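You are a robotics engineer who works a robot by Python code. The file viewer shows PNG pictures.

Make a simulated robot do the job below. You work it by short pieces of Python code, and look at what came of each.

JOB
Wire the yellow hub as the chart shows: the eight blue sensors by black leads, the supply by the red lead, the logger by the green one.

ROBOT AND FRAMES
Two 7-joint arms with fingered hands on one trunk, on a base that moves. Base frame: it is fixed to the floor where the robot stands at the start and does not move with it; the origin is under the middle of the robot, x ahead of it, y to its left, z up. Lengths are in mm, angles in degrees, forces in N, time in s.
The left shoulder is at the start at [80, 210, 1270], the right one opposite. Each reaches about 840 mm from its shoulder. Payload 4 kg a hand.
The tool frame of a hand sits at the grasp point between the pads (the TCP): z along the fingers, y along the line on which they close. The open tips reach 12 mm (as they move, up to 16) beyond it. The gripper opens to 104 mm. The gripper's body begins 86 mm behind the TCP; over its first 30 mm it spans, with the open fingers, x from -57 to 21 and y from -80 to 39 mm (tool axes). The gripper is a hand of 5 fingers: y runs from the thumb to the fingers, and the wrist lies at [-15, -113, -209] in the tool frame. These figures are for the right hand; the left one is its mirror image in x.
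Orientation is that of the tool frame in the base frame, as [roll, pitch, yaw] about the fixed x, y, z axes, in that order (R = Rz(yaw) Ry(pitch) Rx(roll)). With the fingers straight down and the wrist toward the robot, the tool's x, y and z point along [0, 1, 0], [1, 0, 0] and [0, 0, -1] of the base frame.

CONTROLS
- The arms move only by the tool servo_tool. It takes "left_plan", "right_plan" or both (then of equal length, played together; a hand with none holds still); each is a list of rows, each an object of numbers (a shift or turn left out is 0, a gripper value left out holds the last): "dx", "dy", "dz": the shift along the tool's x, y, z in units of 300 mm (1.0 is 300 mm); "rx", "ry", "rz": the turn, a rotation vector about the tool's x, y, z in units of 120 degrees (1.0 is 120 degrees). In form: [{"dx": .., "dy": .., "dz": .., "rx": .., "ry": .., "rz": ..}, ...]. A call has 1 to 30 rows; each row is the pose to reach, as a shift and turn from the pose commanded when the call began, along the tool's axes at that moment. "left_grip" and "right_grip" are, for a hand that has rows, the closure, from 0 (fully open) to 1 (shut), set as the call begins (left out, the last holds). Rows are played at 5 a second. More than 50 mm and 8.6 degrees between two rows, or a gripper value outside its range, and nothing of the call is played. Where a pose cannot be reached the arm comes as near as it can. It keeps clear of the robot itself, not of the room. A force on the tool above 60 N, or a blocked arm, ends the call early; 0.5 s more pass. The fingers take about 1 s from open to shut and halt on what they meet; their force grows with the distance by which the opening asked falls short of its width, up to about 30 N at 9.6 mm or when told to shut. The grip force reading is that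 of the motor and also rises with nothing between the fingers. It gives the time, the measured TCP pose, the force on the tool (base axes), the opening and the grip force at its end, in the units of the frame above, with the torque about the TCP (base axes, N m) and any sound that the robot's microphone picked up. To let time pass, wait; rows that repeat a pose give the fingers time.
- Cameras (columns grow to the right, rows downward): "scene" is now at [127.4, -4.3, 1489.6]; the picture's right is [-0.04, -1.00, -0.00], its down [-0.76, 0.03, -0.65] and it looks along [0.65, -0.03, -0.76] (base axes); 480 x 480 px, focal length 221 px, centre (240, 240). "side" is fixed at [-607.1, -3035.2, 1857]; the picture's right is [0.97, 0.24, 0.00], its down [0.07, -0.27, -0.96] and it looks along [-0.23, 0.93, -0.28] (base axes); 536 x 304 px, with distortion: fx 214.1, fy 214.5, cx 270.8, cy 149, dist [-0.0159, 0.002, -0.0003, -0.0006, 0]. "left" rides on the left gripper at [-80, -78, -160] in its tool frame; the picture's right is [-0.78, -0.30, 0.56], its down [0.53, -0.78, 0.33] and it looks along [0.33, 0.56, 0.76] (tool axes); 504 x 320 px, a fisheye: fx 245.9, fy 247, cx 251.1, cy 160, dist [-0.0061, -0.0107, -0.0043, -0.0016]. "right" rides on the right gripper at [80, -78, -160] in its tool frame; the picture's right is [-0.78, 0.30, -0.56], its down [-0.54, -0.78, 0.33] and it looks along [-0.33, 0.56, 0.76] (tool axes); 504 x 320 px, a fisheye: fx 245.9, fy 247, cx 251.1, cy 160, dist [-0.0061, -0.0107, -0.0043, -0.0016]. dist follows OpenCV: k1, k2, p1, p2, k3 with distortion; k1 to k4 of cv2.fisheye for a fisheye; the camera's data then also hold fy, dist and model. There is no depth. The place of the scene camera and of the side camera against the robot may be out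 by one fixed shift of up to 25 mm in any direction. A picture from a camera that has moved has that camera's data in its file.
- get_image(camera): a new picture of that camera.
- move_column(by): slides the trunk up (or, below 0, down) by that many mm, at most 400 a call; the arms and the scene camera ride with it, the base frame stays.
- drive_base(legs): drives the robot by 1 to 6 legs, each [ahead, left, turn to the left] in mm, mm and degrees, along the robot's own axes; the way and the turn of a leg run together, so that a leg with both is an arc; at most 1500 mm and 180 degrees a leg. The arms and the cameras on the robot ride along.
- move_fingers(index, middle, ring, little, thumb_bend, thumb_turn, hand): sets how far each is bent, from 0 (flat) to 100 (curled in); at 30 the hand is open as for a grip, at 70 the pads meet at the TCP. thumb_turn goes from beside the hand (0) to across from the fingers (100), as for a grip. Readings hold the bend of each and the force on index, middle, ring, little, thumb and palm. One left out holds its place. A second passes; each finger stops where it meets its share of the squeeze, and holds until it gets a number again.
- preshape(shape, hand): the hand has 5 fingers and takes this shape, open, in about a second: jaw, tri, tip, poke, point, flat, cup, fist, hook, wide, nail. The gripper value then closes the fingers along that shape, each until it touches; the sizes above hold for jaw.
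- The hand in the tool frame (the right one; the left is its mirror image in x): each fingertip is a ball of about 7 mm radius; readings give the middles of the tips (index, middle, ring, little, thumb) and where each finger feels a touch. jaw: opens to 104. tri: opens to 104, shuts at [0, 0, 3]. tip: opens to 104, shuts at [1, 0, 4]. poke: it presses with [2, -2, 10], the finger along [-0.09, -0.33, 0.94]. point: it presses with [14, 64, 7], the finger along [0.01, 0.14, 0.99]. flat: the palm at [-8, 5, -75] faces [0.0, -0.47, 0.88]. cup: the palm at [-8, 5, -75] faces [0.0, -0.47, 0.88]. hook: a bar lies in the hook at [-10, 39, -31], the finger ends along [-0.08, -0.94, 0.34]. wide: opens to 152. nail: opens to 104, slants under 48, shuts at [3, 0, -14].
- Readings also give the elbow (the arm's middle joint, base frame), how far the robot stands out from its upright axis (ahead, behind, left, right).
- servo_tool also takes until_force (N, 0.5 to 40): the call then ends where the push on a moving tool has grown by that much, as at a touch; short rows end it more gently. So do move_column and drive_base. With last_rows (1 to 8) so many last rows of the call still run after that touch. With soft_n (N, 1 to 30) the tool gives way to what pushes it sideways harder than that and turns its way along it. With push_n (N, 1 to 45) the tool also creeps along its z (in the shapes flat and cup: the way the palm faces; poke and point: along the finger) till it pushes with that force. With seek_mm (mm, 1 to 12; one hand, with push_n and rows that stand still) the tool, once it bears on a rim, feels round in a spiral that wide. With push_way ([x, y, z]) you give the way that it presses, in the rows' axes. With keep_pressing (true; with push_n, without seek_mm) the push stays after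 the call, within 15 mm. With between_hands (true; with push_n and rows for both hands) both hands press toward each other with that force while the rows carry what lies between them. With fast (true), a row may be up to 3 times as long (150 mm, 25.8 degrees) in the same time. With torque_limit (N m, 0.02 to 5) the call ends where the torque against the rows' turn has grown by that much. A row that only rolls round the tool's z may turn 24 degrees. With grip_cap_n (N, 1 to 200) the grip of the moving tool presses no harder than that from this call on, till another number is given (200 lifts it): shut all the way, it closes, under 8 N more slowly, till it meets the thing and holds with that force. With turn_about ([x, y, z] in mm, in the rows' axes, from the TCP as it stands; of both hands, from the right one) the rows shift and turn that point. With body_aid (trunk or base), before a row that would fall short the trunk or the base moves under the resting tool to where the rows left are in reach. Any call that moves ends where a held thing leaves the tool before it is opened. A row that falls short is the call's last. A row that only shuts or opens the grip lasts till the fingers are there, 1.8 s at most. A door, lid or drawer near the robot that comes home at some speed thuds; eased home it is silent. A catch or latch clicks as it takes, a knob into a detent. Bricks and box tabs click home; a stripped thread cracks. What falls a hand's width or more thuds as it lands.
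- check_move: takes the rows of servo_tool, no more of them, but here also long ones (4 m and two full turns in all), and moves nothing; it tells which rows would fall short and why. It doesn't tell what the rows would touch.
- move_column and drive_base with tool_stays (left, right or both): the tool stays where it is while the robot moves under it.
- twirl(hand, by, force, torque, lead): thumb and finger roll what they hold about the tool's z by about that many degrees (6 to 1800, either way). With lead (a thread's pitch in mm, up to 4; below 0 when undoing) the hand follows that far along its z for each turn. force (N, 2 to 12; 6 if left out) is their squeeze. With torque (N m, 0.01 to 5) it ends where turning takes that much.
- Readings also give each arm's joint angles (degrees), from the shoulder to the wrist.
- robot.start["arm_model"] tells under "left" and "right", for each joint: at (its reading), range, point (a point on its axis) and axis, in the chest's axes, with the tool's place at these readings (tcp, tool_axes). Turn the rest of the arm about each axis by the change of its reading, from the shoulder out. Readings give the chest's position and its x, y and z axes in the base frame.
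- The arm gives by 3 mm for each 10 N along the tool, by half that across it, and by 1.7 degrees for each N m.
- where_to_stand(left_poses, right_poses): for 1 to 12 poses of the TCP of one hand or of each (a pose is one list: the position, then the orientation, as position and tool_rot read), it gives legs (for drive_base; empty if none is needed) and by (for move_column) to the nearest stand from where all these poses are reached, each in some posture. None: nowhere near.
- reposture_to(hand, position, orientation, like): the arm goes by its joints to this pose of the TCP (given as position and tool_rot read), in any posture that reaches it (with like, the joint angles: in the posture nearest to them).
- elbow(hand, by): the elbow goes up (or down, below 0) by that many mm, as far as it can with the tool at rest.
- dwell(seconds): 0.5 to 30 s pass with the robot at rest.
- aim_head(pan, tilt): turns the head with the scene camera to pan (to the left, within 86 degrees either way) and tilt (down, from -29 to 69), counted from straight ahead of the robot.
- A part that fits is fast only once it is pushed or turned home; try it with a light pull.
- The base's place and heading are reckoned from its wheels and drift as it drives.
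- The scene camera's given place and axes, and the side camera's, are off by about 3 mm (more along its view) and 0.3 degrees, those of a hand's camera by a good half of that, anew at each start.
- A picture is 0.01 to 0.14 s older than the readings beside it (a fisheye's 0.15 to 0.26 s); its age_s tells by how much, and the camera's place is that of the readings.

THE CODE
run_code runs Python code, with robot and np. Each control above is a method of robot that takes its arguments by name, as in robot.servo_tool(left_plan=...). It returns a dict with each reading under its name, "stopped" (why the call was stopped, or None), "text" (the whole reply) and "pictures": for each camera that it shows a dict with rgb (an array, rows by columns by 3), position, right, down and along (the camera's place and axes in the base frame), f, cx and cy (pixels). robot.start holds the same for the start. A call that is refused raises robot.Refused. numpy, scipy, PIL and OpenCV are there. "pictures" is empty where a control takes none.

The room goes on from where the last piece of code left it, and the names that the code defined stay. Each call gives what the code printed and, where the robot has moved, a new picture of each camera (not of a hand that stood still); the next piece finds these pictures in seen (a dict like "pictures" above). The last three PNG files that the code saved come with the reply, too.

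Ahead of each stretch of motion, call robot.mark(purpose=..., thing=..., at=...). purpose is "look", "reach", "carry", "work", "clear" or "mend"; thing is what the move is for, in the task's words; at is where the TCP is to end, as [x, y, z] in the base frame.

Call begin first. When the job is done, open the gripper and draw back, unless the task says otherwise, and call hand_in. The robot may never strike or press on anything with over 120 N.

Request:
begin()

```text
The code runs in /workdir/runs/start0.
time_s: 0.0
left_position: [575.0, 140.7, 1059.2]
left_tool_rot: [-180.0, 0.0, 90.0]
left_ft_force: [-0.6, 0.0, -0.4]
left_wrist_torque: [-0.01, -0.02, -0.02]
left_width: 103.7
left_grasp_force: 0.0
left_shape: jaw
left_bend: [30.0, 30.0, 30.0, 30.0, 30.0, 97.0]
left_finger forces: [0.0, 0.0, 0.0, 0.0, 0.0, 0.0]
left_fingertips: [[-5.5, 57.4, 3.4], [10.7, 58.7, 4.0], [28.0, 59.8, 0.2], [43.4, 57.2, -19.2], [0.0, -58.8, 1.4]]
left_joint angles: [-5.2, 43.3, -4.2, 93.1, -2.7, -99.7, 7.9]
left_elbow: [272.9, 192.7, 1039.5]
right_position: [334.3, -268.3, 1027.0]
right_tool_rot: [-179.9, -0.1, 89.9]
right_ft_force: [-0.6, 0.0, -0.6]
right_wrist_torque: [0.0, -0.03, 0.0]
right_width: 103.8
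right_grasp_force: 0.0
right_shape: jaw
right_bend: [30.0, 30.0, 30.0, 30.0, 30.0, 97.0]
right_finger forces: [0.1, 0.0, 0.0, 0.0, 0.0, 0.1]
right_fingertips: [[6.4, 58.4, 3.3], [-11.2, 58.9, 3.8], [-27.5, 59.2, -0.2], [-43.2, 57.3, -18.6], [-0.1, -59.1, 1.9]]
right_joint angles: [7.8, 7.1, 20.9, 141.7, 16.0, -114.2, -18.1]
right_elbow: [99.9, -206.6, 968.2]
trunk travel left (down, up): [-645.0, 195.0]
robot x, y, heading: [-0.4, -1.1, -0.1]
stands out: [652.0, 270.0, 280.0, 331.0]
chest position: [1.6, -1.3, 1270.2]
chest axes: [[1.0, 0.0, -0.0022], [0.0, 1.0, 0.0003], [0.0022, -0.0003, 1.0]]
head pan, tilt: [-2.4, 49.1]
at 0 s; pictures: scene, right, left, side
```

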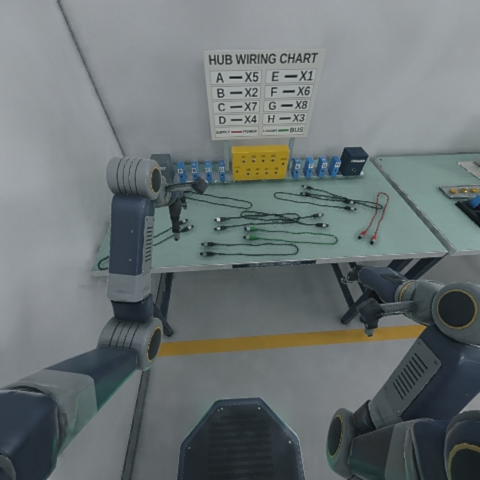

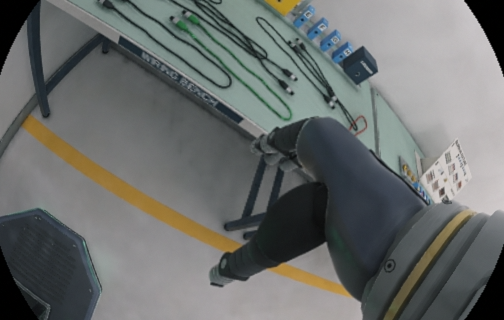

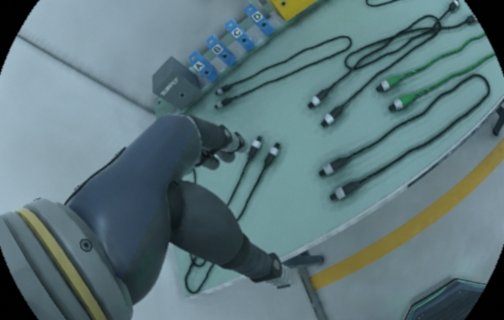

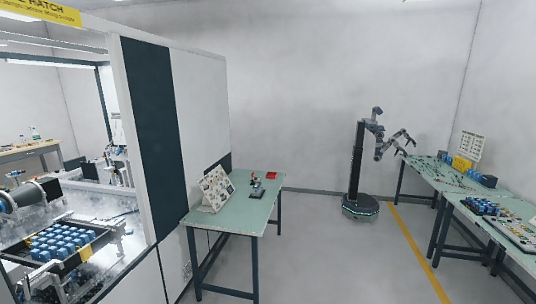

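```python
from PIL import Image
import cv2, os, json
print(robot.start.keys())
S=robot.start['pictures']
for k,v in S.items():
    print(k,{a:(b if a!='rgb' else b.shape) for a,b in v.items()})
print(robot.start['arm_model'])
def crop(p,box,scale,name):
    im=Image.fromarray(p['rgb']).crop(box)
    im=im.resize((int(im.width*scale),int(im.height*scale)),Image.LANCZOS)
    im.save(name)
crop(S['scene'],(140,30,400,280),4,'a.png')
crop(S['left'],(130,0,504,240),3,'b.png')
crop(S['right'],(80,0,420,160),3,'c.png')
```

```text
dict_keys(['stopped', 'text', 'time_s', 'left_position', 'left_tool_rot', 'left_ft_force', 'left_wrist_torque', 'left_width', 'left_grasp_force', 'left_shape', 'left_bend', 'left_finger forces', 'left_fingertips', 'left_joint angles', 'left_elbow', 'right_position', 'right_tool_rot', 'right_ft_force', 'right_wrist_torque', 'right_width', 'right_grasp_force', 'right_shape', 'right_bend', 'right_finger forces', 'right_fingertips', 'right_joint angles', 'right_elbow', 'trunk travel left (down, up)', 'robot x, y, heading', 'stands out', 'chest position', 'chest axes', 'head pan, tilt', 'pictures', 'arm_model'])
scene {'position': array([ 127.4,   -4.3, 1489.6]), 'right': array([-4.140e-02, -9.991e-01, -2.000e-04]), 'down': array([-0.7564,  0.0314, -0.6534]), 'along': array([ 0.6528, -0.0269, -0.757 ]), 'f': 220.7, 'cx': 240.0, 'cy': 240.0, 'age_s': 0.022, 'rgb': (480, 480, 3)}
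right {'position': array([ 253.6, -186.2, 1184.7]), 'right': array([ 0.2954, -0.7763,  0.5568]), 'down': array([-0.7777, -0.5339, -0.3318]), 'along': array([ 0.5549, -0.3349, -0.7615]), 'f': 245.9, 'cx': 251.1, 'cy': 160.0, 'fy': 247.0, 'dist': array([-0.0061, -0.0107, -0.0043, -0.0016]), 'model': 'fisheye', 'age_s': 0.223, 'rgb': (320, 504, 3)}
left {'position': array([ 498.6,   59.3, 1219.6]), 'right': array([-0.2955, -0.776 , -0.5572]), 'down': array([-0.7771,  0.5346, -0.3324]), 'along': array([ 0.5558,  0.3349, -0.7609]), 'f': 245.9, 'cx': 251.1, 'cy': 160.0, 'fy': 247.0, 'dist': array([-0.0061, -0.0107, -0.0043, -0.0016]), 'model': 'fisheye', 'age_s': 0.207, 'rgb': (320, 504, 3)}
side {'position': array([ -607.1, -3035.2,  1857. ]), 'right': array([0.9707, 0.2403, 0.    ]), 'down': array([ 0.0676, -0.2729, -0.9597]), 'along': array([-0.2306,  0.9315, -0.2811]), 'f': 214.1, 'cx': 270.8, 'cy': 149.0, 'fy': 214.5, 'dist': array([-0.0159,  0.002 , -0.0003, -0.0006,  0.    ]), 'model': 'radial', 'age_s': 0.103, 'rgb': (304, 536, 3)}
{'left': {'at': [-5.22, 43.29, -4.18, 93.15, -2.71, -99.68, 7.87], 'range': [[-107.0, 107.0], [-66.0, 124.0], [-147.0, 147.0], [2.0, 147.0], [-164.0, 164.0], [-115.0, 115.0], [-172.0, 172.0]], 'point': [[77.1, 210.3, 70.2], [77.2, 210.3, 0.2], [138.8, 204.7, -65.2], [268.3, 194.3, -231.4], [318.7, 182.8, -148.1], [456.7, 155.3, -0.4], [499.0, 155.3, -56.1]], 'axis': [[-0.0022, 0.0003, 1.0], [-0.091, -0.9959, 0.0001], [-0.6844, 0.0626, 0.7264], [-0.1434, -0.9884, -0.05], [-0.6762, 0.1348, -0.7243], [-0.1091, -0.9906, -0.0825], [-0.6045, 0.0003, 0.7966]], 'slides': [False, False, False, False, False, False, False], 'tcp': [570.8, 140.2, -209.2], 'tool_axes': [[0.0, 1.0, -0.0003], [1.0, 0.0, 0.0034], [0.0034, -0.0003, -1.0]]}, 'right': {'at': [7.84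, 7.08, 20.87, 141.68, 16.05, -114.22, -18.12], 'range': [[-107.0, 107.0], [-66.0, 124.0], [-147.0, 147.0], [2.0, 147.0], [-164.0, 164.0], [-115.0, 115.0], [-172.0, 172.0]], 'point': [[77.1, -209.7, 70.3], [77.2, -209.7, 0.3], [88.4, -211.2, -89.0], [97.1, -205.2, -299.7], [124.3, -224.7, -207.5], [214.5, -282.6, -33.9], [256.8, -282.7, -89.6]], 'axis': [[0.0022, -0.0003, -1.0], [-0.1364, -0.9907, 0.0], [0.1243, -0.0171, -0.9921], [-0.4775, -0.8775, -0.0447], [0.4418, -0.2838, 0.851], [-0.249, -0.9502, -0.1876], [0.6047, -0.0012, -0.7964]], 'slides': [False, False, False, False, False, False, False], 'tcp': [328.7, -267.9, -242.7], 'tool_axes': [[0.0013, 1.0, -0.0005], [1.0, -0.0013, 0.0036], [0.0036, -0.0005, -1.0]]}}
at 0 s; pictures: a.png, b.png, c.png
```

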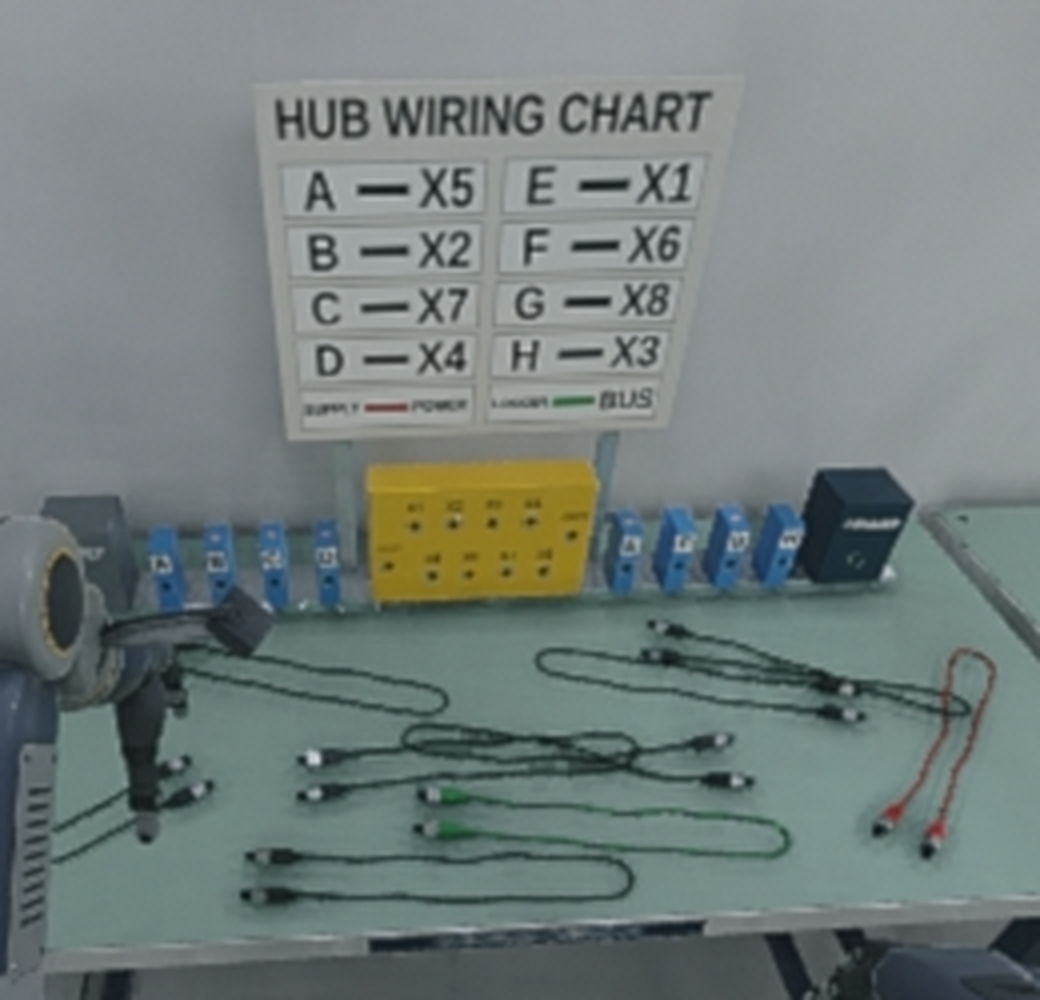

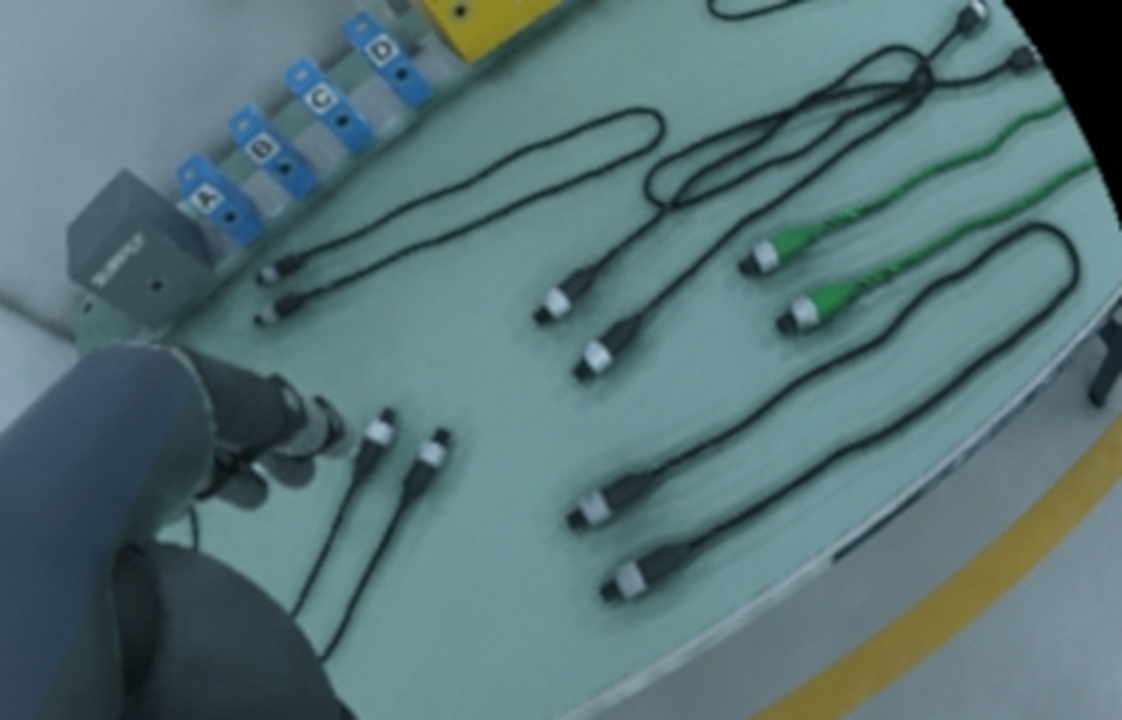

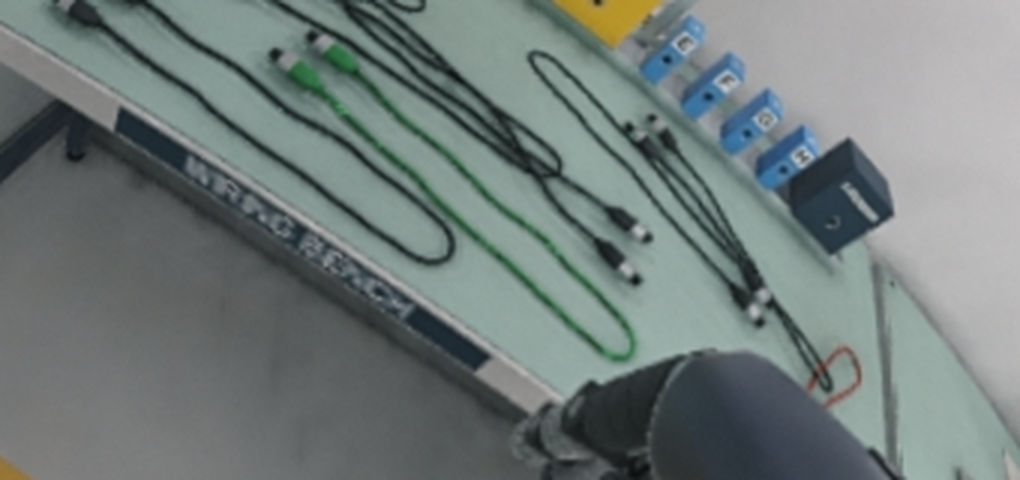

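```python
from scipy.spatial.transform import Rotation as Rot
from PIL import ImageDraw
def ray(p,u,v):
    x=(u-p['cx'])/p['f']; y=(v-p['cy'])/p.get('fy',p['f'])
    m=p.get('model')
    if m=='fisheye':
        td=np.hypot(x,y); k=p['dist']; t=td
        for i in range(20):
            t=td/(1+k[0]*t**2+k[1]*t**4+k[2]*t**6+k[3]*t**8)
        s=np.sin(t)/max(td,1e-9)
        d=np.array([x*s,y*s,np.cos(t)])
    elif m=='radial':
        q=cv2.undistortPoints(np.array([[[u,v]]],float),np.array([[p['f'],0,p['cx']],[0,p['fy'],p['cy']],[0,0,1]]),np.array(p['dist']))[0,0]
        d=np.array([q[0],q[1],1.])
    else: d=np.array([x,y,1.])
    w=d[0]*np.array(p['right'])+d[1]*np.array(p['down'])+d[2]*np.array(p['along'])
    return np.array(p['position'],float),w/np.linalg.norm(w)
def proj(p,P):
    P=np.asarray(P,float); q=P-p['position']
    x=q@p['right'];y=q@p['down'];z=q@p['along']
    if p.get('model')=='fisheye':
        r=np.hypot(x,y); t=np.arctan2(r,z); k=p['dist']
        td=t*(1+k[0]*t**2+k[1]*t**4+k[2]*t**6+k[3]*t**8)
        return np.stack([p['cx']+p['f']*td*x/np.maximum(r,1e-9),p['cy']+p['fy']*td*y/np.maximum(r,1e-9)],-1)
    return np.stack([p['cx']+p['f']*x/z,p['cy']+p.get('fy',p['f'])*y/z],-1)
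def tri(*obs):
    A=np.zeros((3,3));b=np.zeros(3);R=[]
    for p,u,v in obs:
        o,d=ray(p,u,v);M=np.eye(3)-np.outer(d,d);A+=M;b+=M@o;R.append((o,d))
    X=np.linalg.solve(A,b)
    return X,[round(float(np.linalg.norm(np.cross(X-o,d))),1) for o,d in R]
def onz(p,u,v,z):
    o,d=ray(p,u,v);return o+d*(z-o[2])/d[2]
def onplane(p,u,v,P0,n):
    o,d=ray(p,u,v);return o+d*((np.array(P0)-o)@n)/(d@n)
np.set_printoptions(precision=1,suppress=True,linewidth=160)
sc=lambda x,y:(S['scene'],140+x/4-.5,30+y/4-.5)
lf=lambda x,y:(S['left'],130+x/3-.5,y/3-.5)
rt=lambda x,y:(S['right'],80+x/3-.5,y/3-.5)
print('D',tri(sc(328,583),lf(402,75)))
print('C',tri(sc(275,584),lf(343,120)))
print('hubL',tri(sc(389,566),lf(460,10)))
print('E',tri(sc(624,570),rt(666,66)))
print('F',tri(sc(676,568),rt(709,96)))
print('H',tri(sc(778,564),rt(783,170)))
print('log',tri(sc(856,560),rt(833,221)))
print('g1',tri(sc(433,794),lf(765,256),rt(322,45)))
print('g2',tri(sc(428,829),lf(804,313),rt(285,60)))
print('b1',tri(sc(263,857),lf(594,509)))
print('b2',tri(sc(258,895),lf(629,580)))
print('b3',tri(sc(314,759),lf(555,301)))
print('b4',tri(sc(722,740),lf(977,10),rt(638,232)))
print('b5',tri(sc(738,781),rt(628,272)))
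```

```text
D (array([977.3,  41.8, 942.5]), [0.0, 0.0])
C (array([947.4,  95. , 961. ]), [1.4, 1.4])
hubL (array([1010.4,  -26.3,  940.7]), [0.5, 0.5])
E (array([1094.6, -319.6,  873.6]), [3.4, 3.4])
F (array([1068.3, -374.6,  891.8]), [3.1, 3.1])
H (array([1083.2, -507.3,  885.1]), [3.1, 3.1])
log (array([1084.7, -603.9,  887.3]), [4.1, 4.1])
g1 (array([730. , -60.7, 857.6]), [3.0, 4.7, 6.5])
g2 (array([683.6, -53.5, 860.3]), [2.0, 5.3, 5.6])
b1 (array([664.9, 102.4, 851.3]), [2.1, 2.1])
b2 (array([619.7, 103.9, 851.5]), [2.3, 2.3])
b3 (array([794.6,  57.1, 854.3]), [2.8, 2.8])
b4 (array([ 796.9, -364.4,  855.6]), [4.9, 3.4, 8.2])
b5 (array([ 750.6, -370.8,  842.8]), [4.7, 4.7])
at 0 s; pictures: none, as the robot has not moved
```

```python
for n,(x,y) in dict(e0=(60,945),e1=(370,930),e2=(705,914),e3=(1030,893),hubBL=(372,602),hubBR=(583,595),railL=(190,615),railR=(895,582),tabBR=(925,507)).items():
    print(n,onz(*sc(x,y),845))
for n,(x,y) in dict(C=(275,584),D=(328,583),E=(624,570),F=(676,568),G=(728,566),H=(778,564),log=(856,560)).items():
    print(n,onz(*sc(x,y),890),onz(*sc(x,y),920))
for n,(x,y) in dict(sup=(156,286),A=(229,217),B=(285,168),C=(343,120),D=(402,75),hub=(460,10)).items():
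    print(n,onz(*lf(x,y),890),onz(*lf(x,y),920))
def avg(cam,n=8):
    ps=[robot.get_image(camera=cam) for i in range(n)]
    ps=[p['pictures'][cam] if 'pictures' in p else p for p in ps]
    q=dict(ps[-1]); q['rgb']=np.clip(np.mean([p['rgb'].astype(float) for p in ps],0)+.5,0,255).astype(np.uint8); return q
A0={c:avg(c) for c in ['scene','side','left','right']}
crop(A0['side'],(330,90,536,240),5,'a.png')
crop(A0['scene'],(80,130,400,280),4,'b.png')
crop(A0['left'],(130,60,400,320),4,'c.png')
```

```text
e0 [576.6 277.2 845. ]
e1 [581.3   5.5 845. ]
e2 [ 586.3 -296.4  845. ]
e3 [ 597.5 -601.   845. ]
hubBL [1084.1   -6.   845. ]
hubBR [1088.2 -274.3  845. ]
railL [1065.7  220.   845. ]
railR [1100.5 -682.5  845. ]
tabBR [1286.2 -802.8  845. ]
C [1059.4  109.7  890. ] [1012.8  104.   920. ]
D [1058.9   46.2  890. ] [1012.3   43.7  920. ]
E [1072.  -314.8  890. ] [1024.7 -299.3  920. ]
F [1073.7 -379.4  890. ] [1026.3 -360.6  920. ]
G [1075.4 -444.3  890. ] [1028.  -422.3  920. ]
H [1077.2 -507.1  890. ] [1029.7 -481.9  920. ]
log [1082.1 -606.5  890. ] [1034.3 -576.3  920. ]
sup [1063.2  333.5  890. ] [1011.8  308.6  920. ]
A [1066.4  237.1  890. ] [1014.7  220.9  920. ]
B [1067.5  169.6  890. ] [1015.7  159.5  920. ]
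C [1068.6  103.2  890. ] [1016.7   99.2  920. ]
D [1068.    38.5  890. ] [1016.2   40.4  920. ]
hub [1102.4  -42.   890. ] [1047.4  -32.7  920. ]
at 0 s; pictures: a.png, b.png, c.png
```

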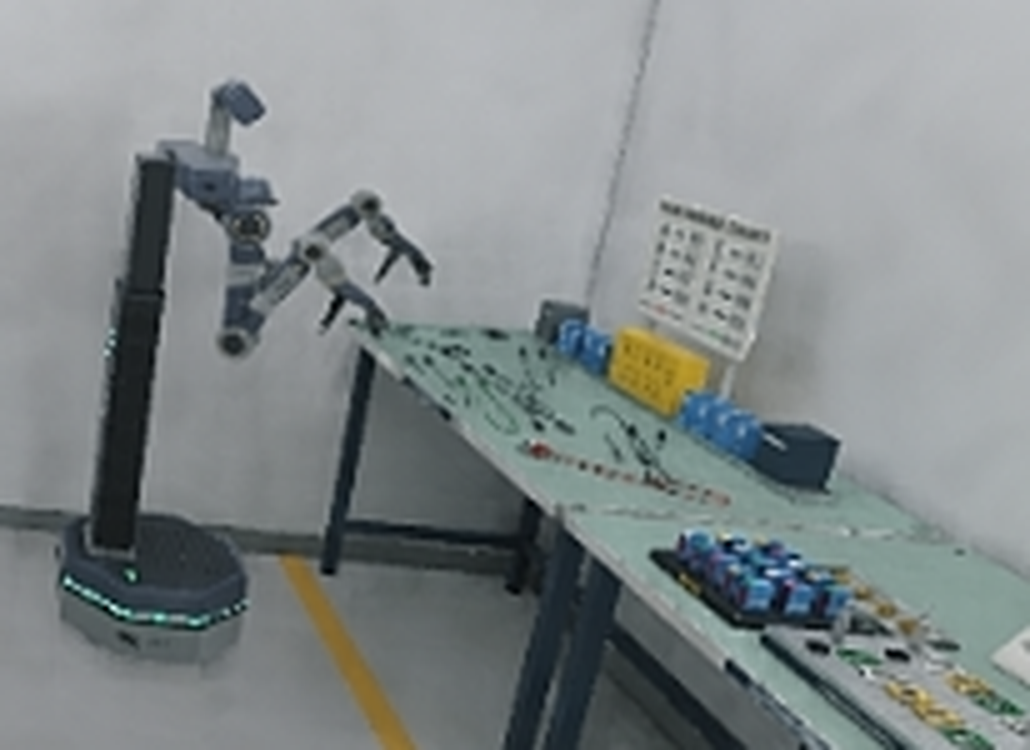

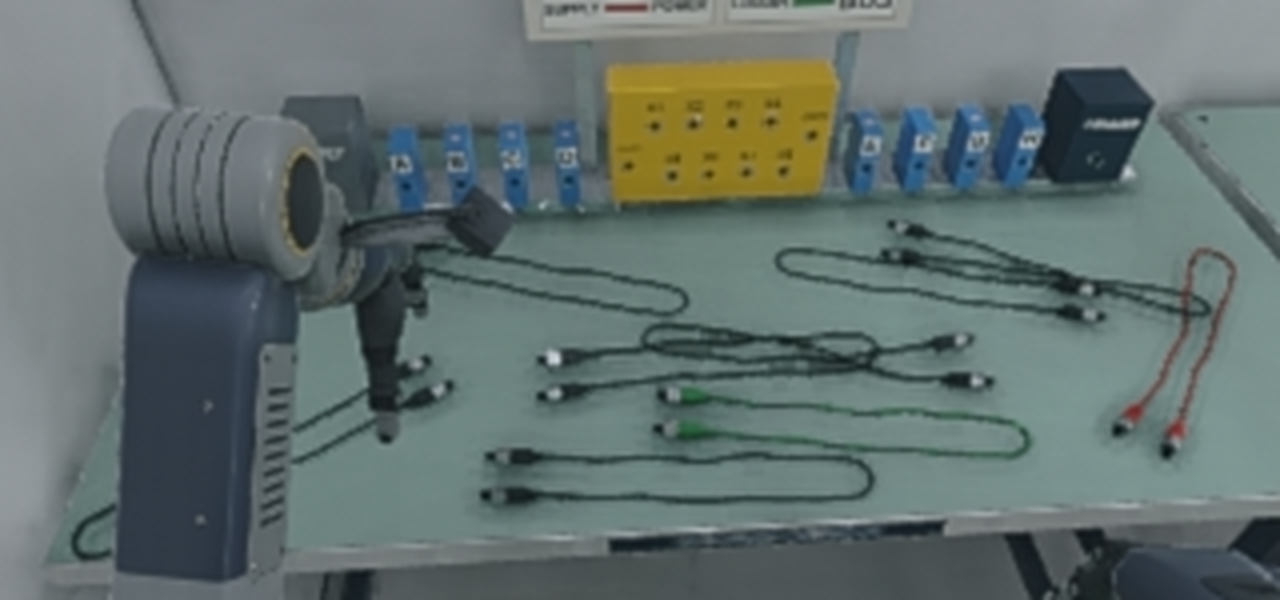

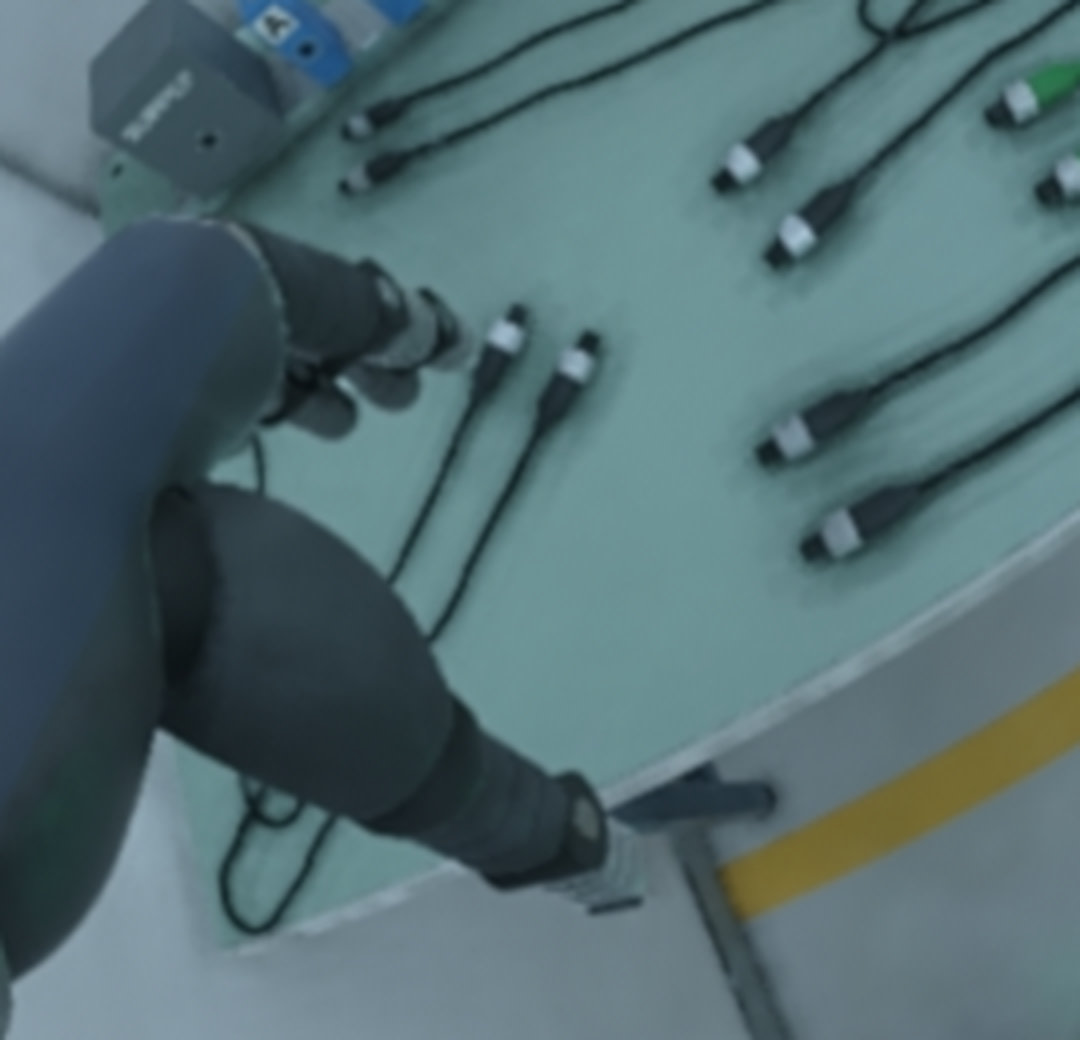

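```python
from scipy.optimize import least_squares
AM=robot.start['arm_model']
def fk(h,q,full=False):
    m=AM[h]; R=np.eye(3); t=np.zeros(3); pts=[]; axs=[]
    for i in range(7):
        a=np.array(m['axis'][i]);a=a/np.linalg.norm(a); p=np.array(m['point'][i])
        pts.append(R@p+t); axs.append(R@a)
        Ri=Rot.from_rotvec(a*np.radians(q[i]-m['at'][i])).as_matrix()
        t=t+R@(p-Ri@p); R=R@Ri
    P=R@np.array(m['tcp'])+t; Rt=R@np.array(m['tool_axes']).T
    return (P,Rt,pts,axs) if full else (P,Rt)
def ik(h,P,R,q0,w=0.02):
    lo,hi=np.array(AM[h]['range']).T
    def f(q):
        p,r=fk(h,q)
        return np.r_[p-P,Rot.from_matrix(r@R.T).as_rotvec()*300,w*(q-q0)]
    s=least_squares(f,np.clip(q0,lo+3.1,hi-3.1),bounds=(lo+3,hi-3))
    return s.x,np.linalg.norm(s.fun[:6])
def Rplug(h,yaw,pitch=0,roll=0):
    # hand orientation with the plug (index side) pointing to base yaw; pitch>0 fingers lean toward the plug's nose; roll about the plug axis
    s=1 if h=='right' else -1
    R0=np.array([[s,0,0],[0,-s,0],[0,0,-1]],float).T
    return Rot.from_euler('z',yaw,degrees=True).as_matrix()@Rot.from_euler('x',roll,degrees=True).as_matrix()@Rot.from_euler('y',-pitch,degrees=True).as_matrix()@R0
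def rpy(R): return Rot.from_matrix(R).as_euler('xyz',degrees=True)
print(rpy(Rplug('right',0)),rpy(Rplug('right',90)),rpy(Rplug('left',-90)),rpy(Rplug('left',0)))
base=np.array([400,-130,1270.])
q0=np.array(AM['right']['at'])
for P in [(1030,-600,890),(1030,-350,890),(1030,-130,890),(1030,-130,960),(1030,50,890),(1030,240,890)]:
    for pitch in (0,15):
        q,e=ik('right',np.array(P)-base,Rplug('right',0,pitch),np.array([0,50,0,70,0,-60,-60.]))
        print(P,pitch,q,round(e,1),fk('right',q,True)[2][3]+base)
for P in [(750,-60,860),(750,-400,860),(950,-400,860)]:
  q=q0
  for yaw in (90,45,0,-45,-90,-135):
    q,e=ik('right',np.array(P)-base,Rplug('right',yaw),q);print(P,yaw,q,round(e,1))
  q=q0
  for yaw in (135,180,225):
    q,e=ik('right',np.array(P)-base,Rplug('right',yaw),q);print(P,yaw,q,round(e,1))
```

```text
[180.   0.   0.] [180.   0.  90.] [-180.    0.   90.] [180.   0. 180.]
(1030, -600, 890) 0 [ 16.1  62.5  -4.1  20.7 -33.2 -75.9  82.3] 0.0 [ 724.  -412.2 1114.6]
(1030, -600, 890) 15 [ 11.2  47.8  13.9  45.6 -41.9 -68.1  79.5] 0.0 [ 683.8 -375.7 1054.8]
(1030, -350, 890) 0 [-10.5  58.9  -1.4  27.3 -35.  -93.7 101.2] 0.0 [ 720.1 -295.2 1098.7]
(1030, -350, 890) 15 [-15.3  44.9   7.2  49.8 -44.  -87.7 104. ] 0.0 [ 667.9 -285.2 1044.3]
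(1030, -130, 890) 0 [-30.3  72.1 -14.3   5.  -17.  -92.5 123.6] 41.2 [ 721.2 -203.  1160. ]
(1030, -130, 890) 15 [-33.   70.  -16.    5.  -22.2 -86.8 135.4] 9.6 [ 711.5 -194.5 1150.3]
(1030, -130, 960) 0 [-30.4  78.3 -13.9   5.  -17.8 -99.2 120.2] 29.6 [ 729.8 -197.1 1191.2]
(1030, -130, 960) 15 [-32.6  73.2 -11.   11.8 -27.3 -96.  129.5] 0.1 [ 716.7 -191.3 1165.2]
(1030, 50, 890) 0 [-42.3  74.2 -15.8   5.  -11.  -90.3 133.7] 124.2 [ 690.7 -153.  1170.5]
(1030, 50, 890) 15 [-44.9  72.4 -18.7   5.  -16.1 -85.4 143.9] 97.6 [ 680.4 -146.4 1161.8]
(1030, 240, 890) 0 [-51.2  76.  -17.7   5.   -5.1 -83.4 141.7] 232.9 [ 661.5 -120.2 1179.5]
(1030, 240, 890) 15 [-53.5  74.4 -21.7   5.  -10.2 -79.2 150.2] 211.0 [ 652.2 -115.8 1172.2]
(750, -60, 860) 90 [-41.3   9.  -19.9  96.8 -28.8 -86.3  58.5] 0.0
(750, -60, 860) 45 [ -53.8   24.5  -12.5   77.7  -31.9 -112.   100.1] 0.0
(750, -60, 860) 0 [ -80.6   46.9   52.3   55.9  -65.2 -112.   123.9] 0.0
(750, -60, 860) -45 [ -70.3   62.5   79.8   43.2  -75.5 -112.   160.5] 0.0
(750, -60, 860) -90 [-65.6  80.6 119.1  68.1 -90.  -94.7 169. ] 59.8
(750, -60, 860) -135 [-54.   93.1 144.   93.6 -73.9 -73.3 169. ] 103.8
(750, -60, 860) 135 [-29.2   2.6 -14.3 102.9   1.6 -68.5  -1.4] 0.0
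(750, -60, 860) 180 [-20.4  13.  -11.5  91.9  33.5 -83.8 -55.3] 0.0
(750, -60, 860) 225 [ -19.6   29.6  -16.3   70.9   45.8 -103.4  -92. ] 0.0
(750, -400, 860) 90 [  7.9 -19.3  13.2 119.6  17.1 -66.  -21.1] 0.0
(750, -400, 860) 45 [  6.8 -17.5  -7.6 118.7 -28.4 -75.   45.8] 0.0
(750, -400, 860) 0 [   1.5   -0.3  -13.2  105.5  -38.6 -109.2   89.7] 0.0
(750, -400, 860) -45 [ -56.6   30.9   73.4   89.4  -65.5 -112.   106.6] 0.0
(750, -400, 860) -90 [ -39.    52.    88.4   78.9  -77.8 -112.   135. ] 0.0
(750, -400, 860) -135 [ -25.6   61.8  100.3   79.6  -72.9 -112.   164.4] 0.0
(750, -400, 860) 135 [ 11.1  -2.5  24.8 107.3  37.7 -96.6 -73.4] 0.0
(750, -400, 860) 180 [  70.4   18.6  -49.5   91.1   52.2 -112.   -97.3] 0.0
(750, -400, 860) 225 [  64.4   42.7  -76.6   79.6   72.9 -112.  -119.5] 0.0
(950, -400, 860) 90 [  0.9  19.6  14.4  84.1   5.2 -67.5 -16.4] 0.0
(950, -400, 860) 45 [-10.6  22.2  12.7  80.6 -29.9 -75.   43.5] 0.0
(950, -400, 860) 0 [-14.5  37.5  14.7  58.9 -46.1 -95.5  88.2] 0.0
(950, -400, 860) -45 [  -8.    58.6   22.2   23.6  -45.9 -106.6  132.3] 0.0
(950, -400, 860) -90 [  -0.5   70.8   86.2   10.   -88.9 -105.8  169. ] 22.1
(950, -400, 860) -135 [ -7.9  78.9 113.8  52.4 -90.  -95.8 169. ] 95.7
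(950, -400, 860) 135 [ 11.3  31.5  15.1  68.   26.7 -85.4 -69.2] 0.0
(950, -400, 860) 180 [  17.2   50.     7.2   37.5   29.2 -100.6 -109. ] 0.0
(950, -400, 860) 225 [  13.1   68.3   -2.5    5.    21.7 -103.7 -148.3] 11.4
at 0 s; pictures: none, as the robot has not moved
```

```python
import time
def ortho(p,O,ex,ey,w,h,s=4,grid=10,lab=None):
    # picture of the plane through O (centre); ex -> right, ey -> down; w,h in mm; s px/mm
    a=(np.arange(int(w*s))+.5)/s-w/2; b=(np.arange(int(h*s))+.5)/s-h/2
    P=np.array(O,float)+a[None,:,None]*np.array(ex,float)+b[:,None,None]*np.array(ey,float)
    uv=proj(p,P).astype(np.float32)
    im=cv2.remap(p['rgb'],uv[...,0],uv[...,1],cv2.INTER_CUBIC)
    im=Image.fromarray(im); d=ImageDraw.Draw(im)
    if grid:
        for t in np.arange(-(w//2//grid)*grid,w/2,grid):
            d.line([((t+w/2)*s,0),((t+w/2)*s,6)],fill=(255,255,0)); d.text(((t+w/2)*s+2,6),str(int(t if lab is None else lab[0](t))),fill=(255,255,0))
        for t in np.arange(-(h//2//grid)*grid,h/2,grid):
            d.line([(0,(t+h/2)*s),(6,(t+h/2)*s)],fill=(255,255,0)); d.text((8,(t+h/2)*s-5),str(int(t if lab is None else lab[1](t))),fill=(255,255,0))
    return im
def top(p,x,y,z,w,h,s,grid=10):
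    return ortho(p,(x,y,z),(0,-1,0),(-1,0,0),w,h,s,grid,lab=(lambda t:y-t,lambda t:x-t))
top(A0['left'],640,80,852,120,100,9).save('a.png')
top(A0['scene'],850,-100,850,1400,600,1,50).save('b.png')
top(A0['left'],850,100,850,900,600,1.4,50).save('c.png')
```

```text
at 0 s; pictures: a.png, b.png, c.png
```

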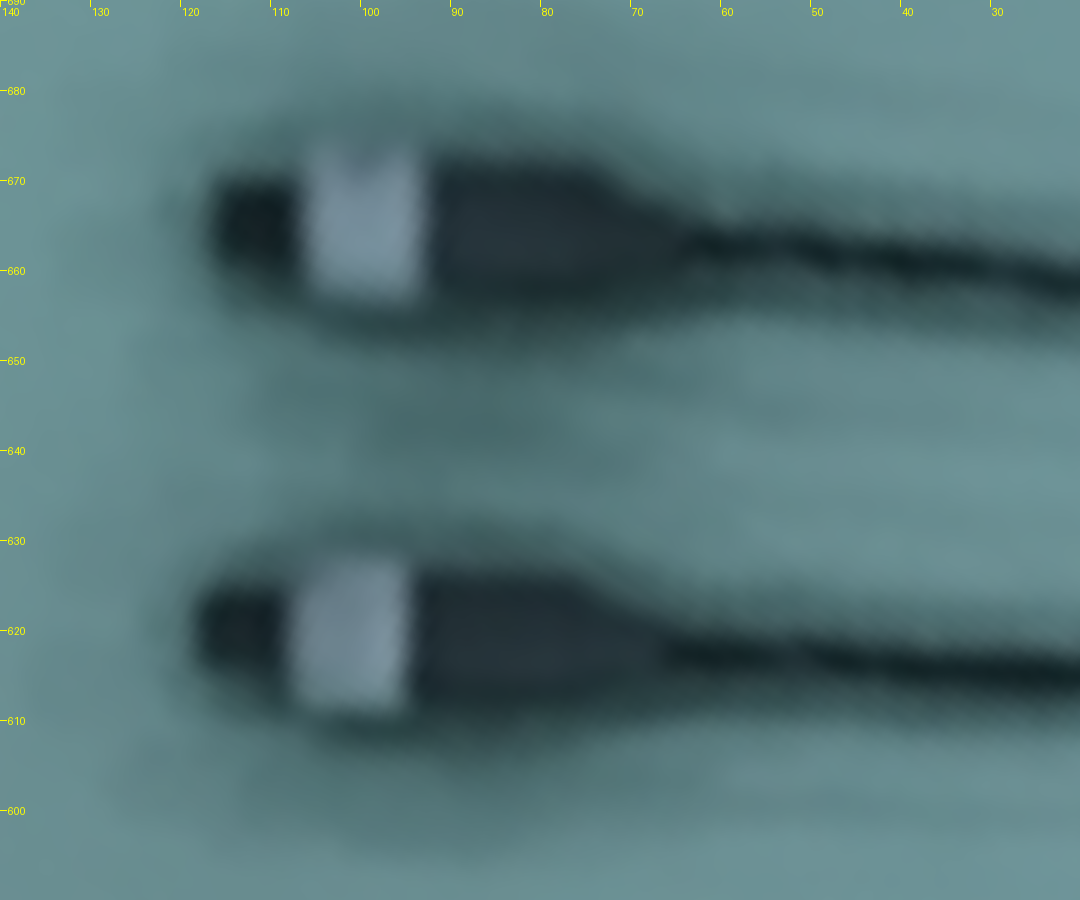

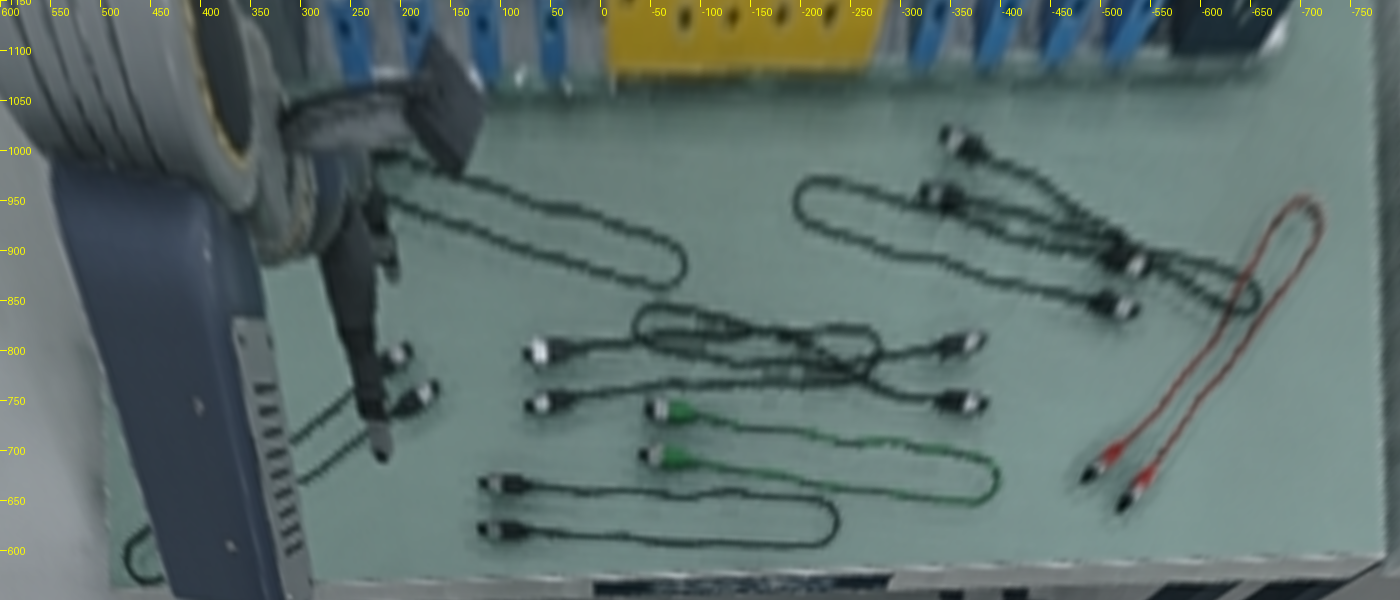

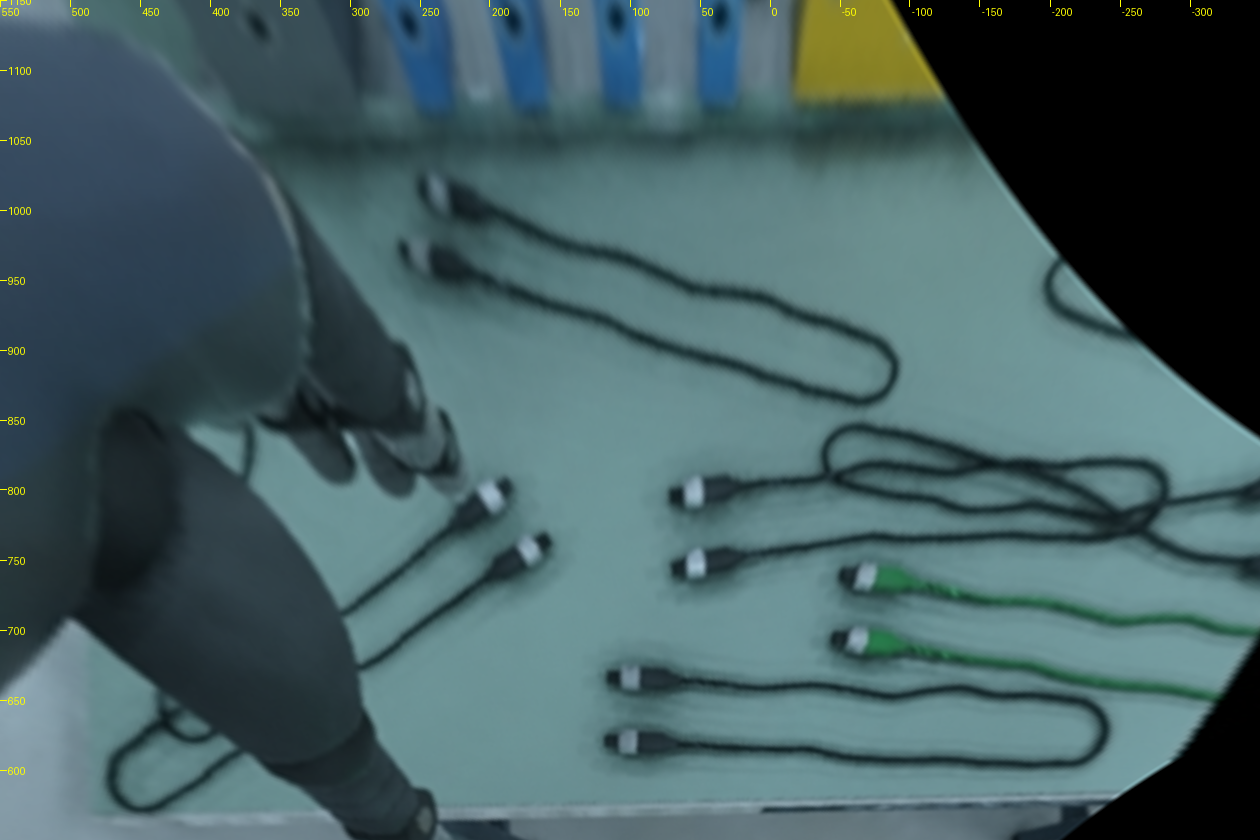

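```python
robot.mark(purpose='reach',thing='plug of a black lead',at=[958,-345,860])
r=robot.preshape(shape='tri',hand='right')
print(r['text'])
def face(p,y,z,w,h,s,x0=1078,grid=10):
    a=np.radians(1.36)
    return ortho(p,(x0-(y+140)*np.tan(a),y,z),(np.sin(a),-np.cos(a),0),(0,0,-1),w,h,s,grid,lab=(lambda t:y-t,lambda t:z-t))
face(A0['scene'],-140,940,440,240,3,grid=20).save('a.png')
```

```text
time_s: 0.9
left_position: [575.1, 140.4, 1059.6]
left_tool_rot: [-180.0, 0.0, 90.0]
left_ft_force: [-0.2, -0.4, -0.9]
left_wrist_torque: [0.02, 0.02, 0.0]
left_width: 103.7
left_grasp_force: 0.0
left_shape: jaw
left_bend: [30.0, 30.0, 30.0, 30.0, 30.0, 97.0]
left_finger forces: [0.0, 0.0, 0.1, 0.0, 0.0, 0.0]
left_fingertips: [[-5.5, 57.4, 3.4], [10.7, 58.7, 4.0], [28.0, 59.8, 0.2], [43.4, 57.2, -19.2], [0.0, -58.8, 1.4]]
left_joint angles: [-5.3, 43.4, -4.2, 93.0, -2.7, -99.8, 7.9]
left_elbow: [270.5, 196.2, 1040.2]
right_position: [334.3, -268.5, 1026.5]
right_tool_rot: [-179.8, -0.1, 89.9]
right_ft_force: [0.1, 0.6, 0.3]
right_wrist_torque: [0.04, -0.01, 0.01]
right_width: 102.1
right_grasp_force: 0.1
right_shape: tri
right_bend: [31.0, 30.0, 92.0, 92.0, 30.0, 97.0]
right_finger forces: [0.0, 0.1, 0.0, 0.0, 0.0, 0.0]
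right_fingertips: [[8.3, 57.7, 3.1], [-9.0, 59.0, 4.6], [-25.2, -8.0, -49.9], [-36.0, -9.0, -55.1], [-0.1, -59.1, 1.9]]
right_joint angles: [7.8, 7.0, 20.9, 141.6, 16.0, -114.1, -18.1]
right_elbow: [99.9, -206.6, 968.2]
trunk travel left (down, up): [-645.0, 195.0]
robot x, y, heading: [-0.4, -1.1, -0.1]
stands out: [652.0, 270.0, 280.0, 331.0]
chest position: [1.5, -1.3, 1270.2]
chest axes: [[1.0, 0.0, -0.0021], [0.0, 1.0, 0.0003], [0.0021, -0.0003, 1.0]]
head pan, tilt: [-2.4, 49.1]
at 1 s; pictures: scene, side, a.png
```

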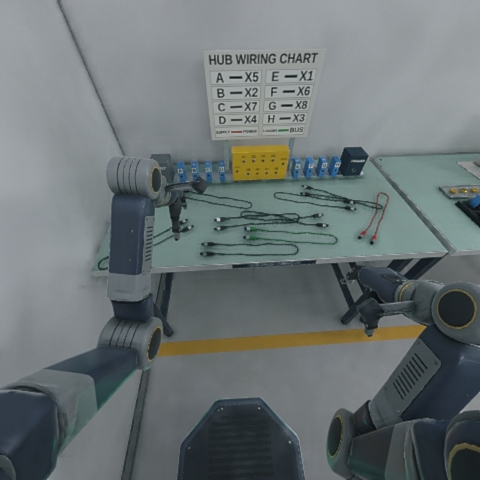

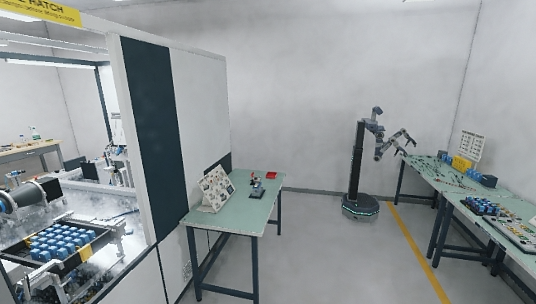

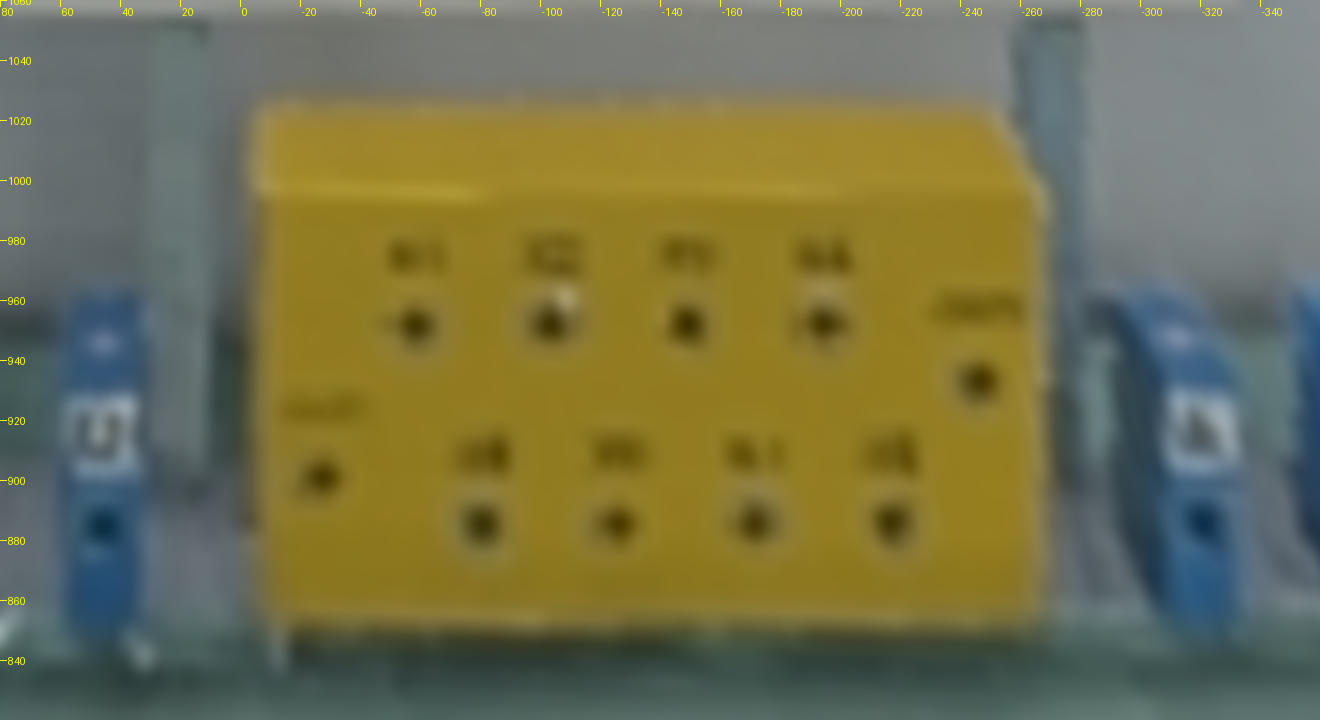

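```python
from scipy.interpolate import PchipInterpolator
last=r
def keep(r):
    global last; last=r; return r
def pose(h):
    return np.array(last[h+'_position'],float),Rot.from_euler('xyz',last[h+'_tool_rot'],degrees=True).as_matrix()
def ypr(h,R):
    s=1 if h=='right' else -1
    R0=np.array([[s,0,0],[0,-s,0],[0,0,-1]],float).T
    y,ro,p=Rot.from_matrix(R@R0.T).as_euler('ZXY',degrees=True)
    if h=='right' and y<-110: y+=360
    if h=='left' and y>110: y-=360
    return np.array([y,-p,ro])
def state(h):
    P,R=pose(h); return np.r_[P,ypr(h,R)]
def row(P0,R0,P,R):
    d=R0.T@(np.array(P)-P0)/300; w=Rot.from_matrix(R0.T@R).as_rotvec(degrees=True)/120
    return dict(zip(['dx','dy','dz','rx','ry','rz'],map(float,np.r_[d,w])))
def path(h,wps,step=44,ang=7.8,n=None,ease=True):
    W=np.array([state(h)]+[np.array(w,float) for w in wps])
    seg=np.maximum(np.linalg.norm(np.diff(W[:,:3],axis=0),axis=1)/step,np.linalg.norm(np.diff(W[:,3:],axis=0),axis=1)/ang)+1e-3
    t=np.r_[0,np.cumsum(seg)]; f=PchipInterpolator(t,W)
    D=f(np.linspace(0,t[-1],600))
    c=np.r_[0,np.cumsum(np.maximum(np.linalg.norm(np.diff(D[:,:3],axis=0),axis=1)/step,np.linalg.norm(np.diff(D[:,3:],axis=0),axis=1)/ang)+1e-9)]
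    def prof(N):
        v=np.ones(N)
        if ease and N>=3: v[0]=.6; v[-1]=.4
        if ease and N>=5: v[-2]=.8
        return v
    N=1
    while prof(N).sum()<c[-1]: N+=1
    if n: N=max(N,n)
    v=prof(N); s=np.cumsum(v)/v.sum()*c[-1]
    return np.array([np.interp(s,c,D[:,k]) for k in range(6)]).T
def rows_of(h,Q,ref=None):
    P0,R0=ref or pose(h)
    return [row(P0,R0,q[:3],Rplug(h,*q[3:])) for q in Q]
def brief(r,hs=('left','right')):
    if r.get('stopped'): print('STOPPED',r['stopped'])
    for h in hs:
        print(h,'t',r['time_s'],'st',state(h),'F',r[h+'_ft_force'],'w',r[h+'_width'],'gf',r[h+'_grasp_force'],'ff',r[h+'_finger forces'],'q',np.array(r[h+'_joint angles']),'elb',np.array(r[h+'_elbow']))
    known=set(k for k in robot.start.keys())
    for l in r['text'].split('\n'):
        if l.split(':')[0] not in known and l.strip(): print('  >',l)
def go(plans,grips={},check=False,quiet=False,**kw):
    pk={k:kw.pop(k) for k in ('step','ang','ease') if k in kw}
    N=max(len(path(h,w,**pk)) for h,w in plans.items())
    Q={h:path(h,w,n=N,**pk) for h,w in plans.items()}
    if check:
        a={h+'_plan':rows_of(h,Q[h][np.unique(np.linspace(0,N-1,min(N,30)).round().astype(int))]) for h in Q}
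        c=robot.check_move(**a); print(N,'rows:',c['text'] if isinstance(c,dict) else c); return c
    ref={h:pose(h) for h in Q}
    for i in range(0,N,30):
        a={h+'_plan':rows_of(h,Q[h][i:i+30],ref[h]) for h in Q}
        if i==0: a.update({h+'_grip':g for h,g in grips.items()})
        r=keep(robot.servo_tool(**a,**kw))
        if r['stopped']: break
        ref={h:(Q[h][min(i+29,N-1)][:3],Rplug(h,*Q[h][min(i+29,N-1)][3:])) for h in Q}
    if not quiet: brief(r,list(Q))
    return r
print(state('left'),state('right'))
print('wall',onz(S['scene'],127,470,0),onz(S['scene'],150,350,0),onz(S['scene'],163,280,0),'leg',onz(S['scene'],169,334,0),onz(S['scene'],345,322,0))
c=go({'left':[(380,230,1060,-60,15,0)]},check=True)
def PO(h,w): return list(map(float,w[:3]))+list(map(float,rpy(Rplug(h,*w[3:]))))
print(robot.where_to_stand(right_poses=[PO('right',w) for w in [(1055,-126,885,1,15,20),(1060,-380,885,1,15,0),(1005,-365,858,65,15,0)]]))
```

```text
[ 575.1  140.4 1059.6  -90.    -0.     0. ] [ 334.3 -268.5 1026.5   89.9    0.1    0.2]
wall [  9.  531.7   0. ] [530.1 540.8   0. ] [1029.6  552.8    0. ] leg [622.3 438.7   0. ] [ 651.9 -735.1   -0. ]
7 rows: every row is in reach
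left fingertips at the last pose, as now bent (base frame): [[433.0, 253.0, 1058.0], [426.0, 267.0, 1053.0], [418.0, 283.0, 1052.0], [405.0, 298.0, 1067.0], [328.0, 200.0, 1058.0]]
{'stopped': None, 'text': 'legs: [[450.0, 0.0, 0.0]]\nby: -100.0', 'legs': [[450.0, 0.0, 0.0]], 'by': -100.0, 'pictures': {}}
at 1 s; pictures: scene, side
```

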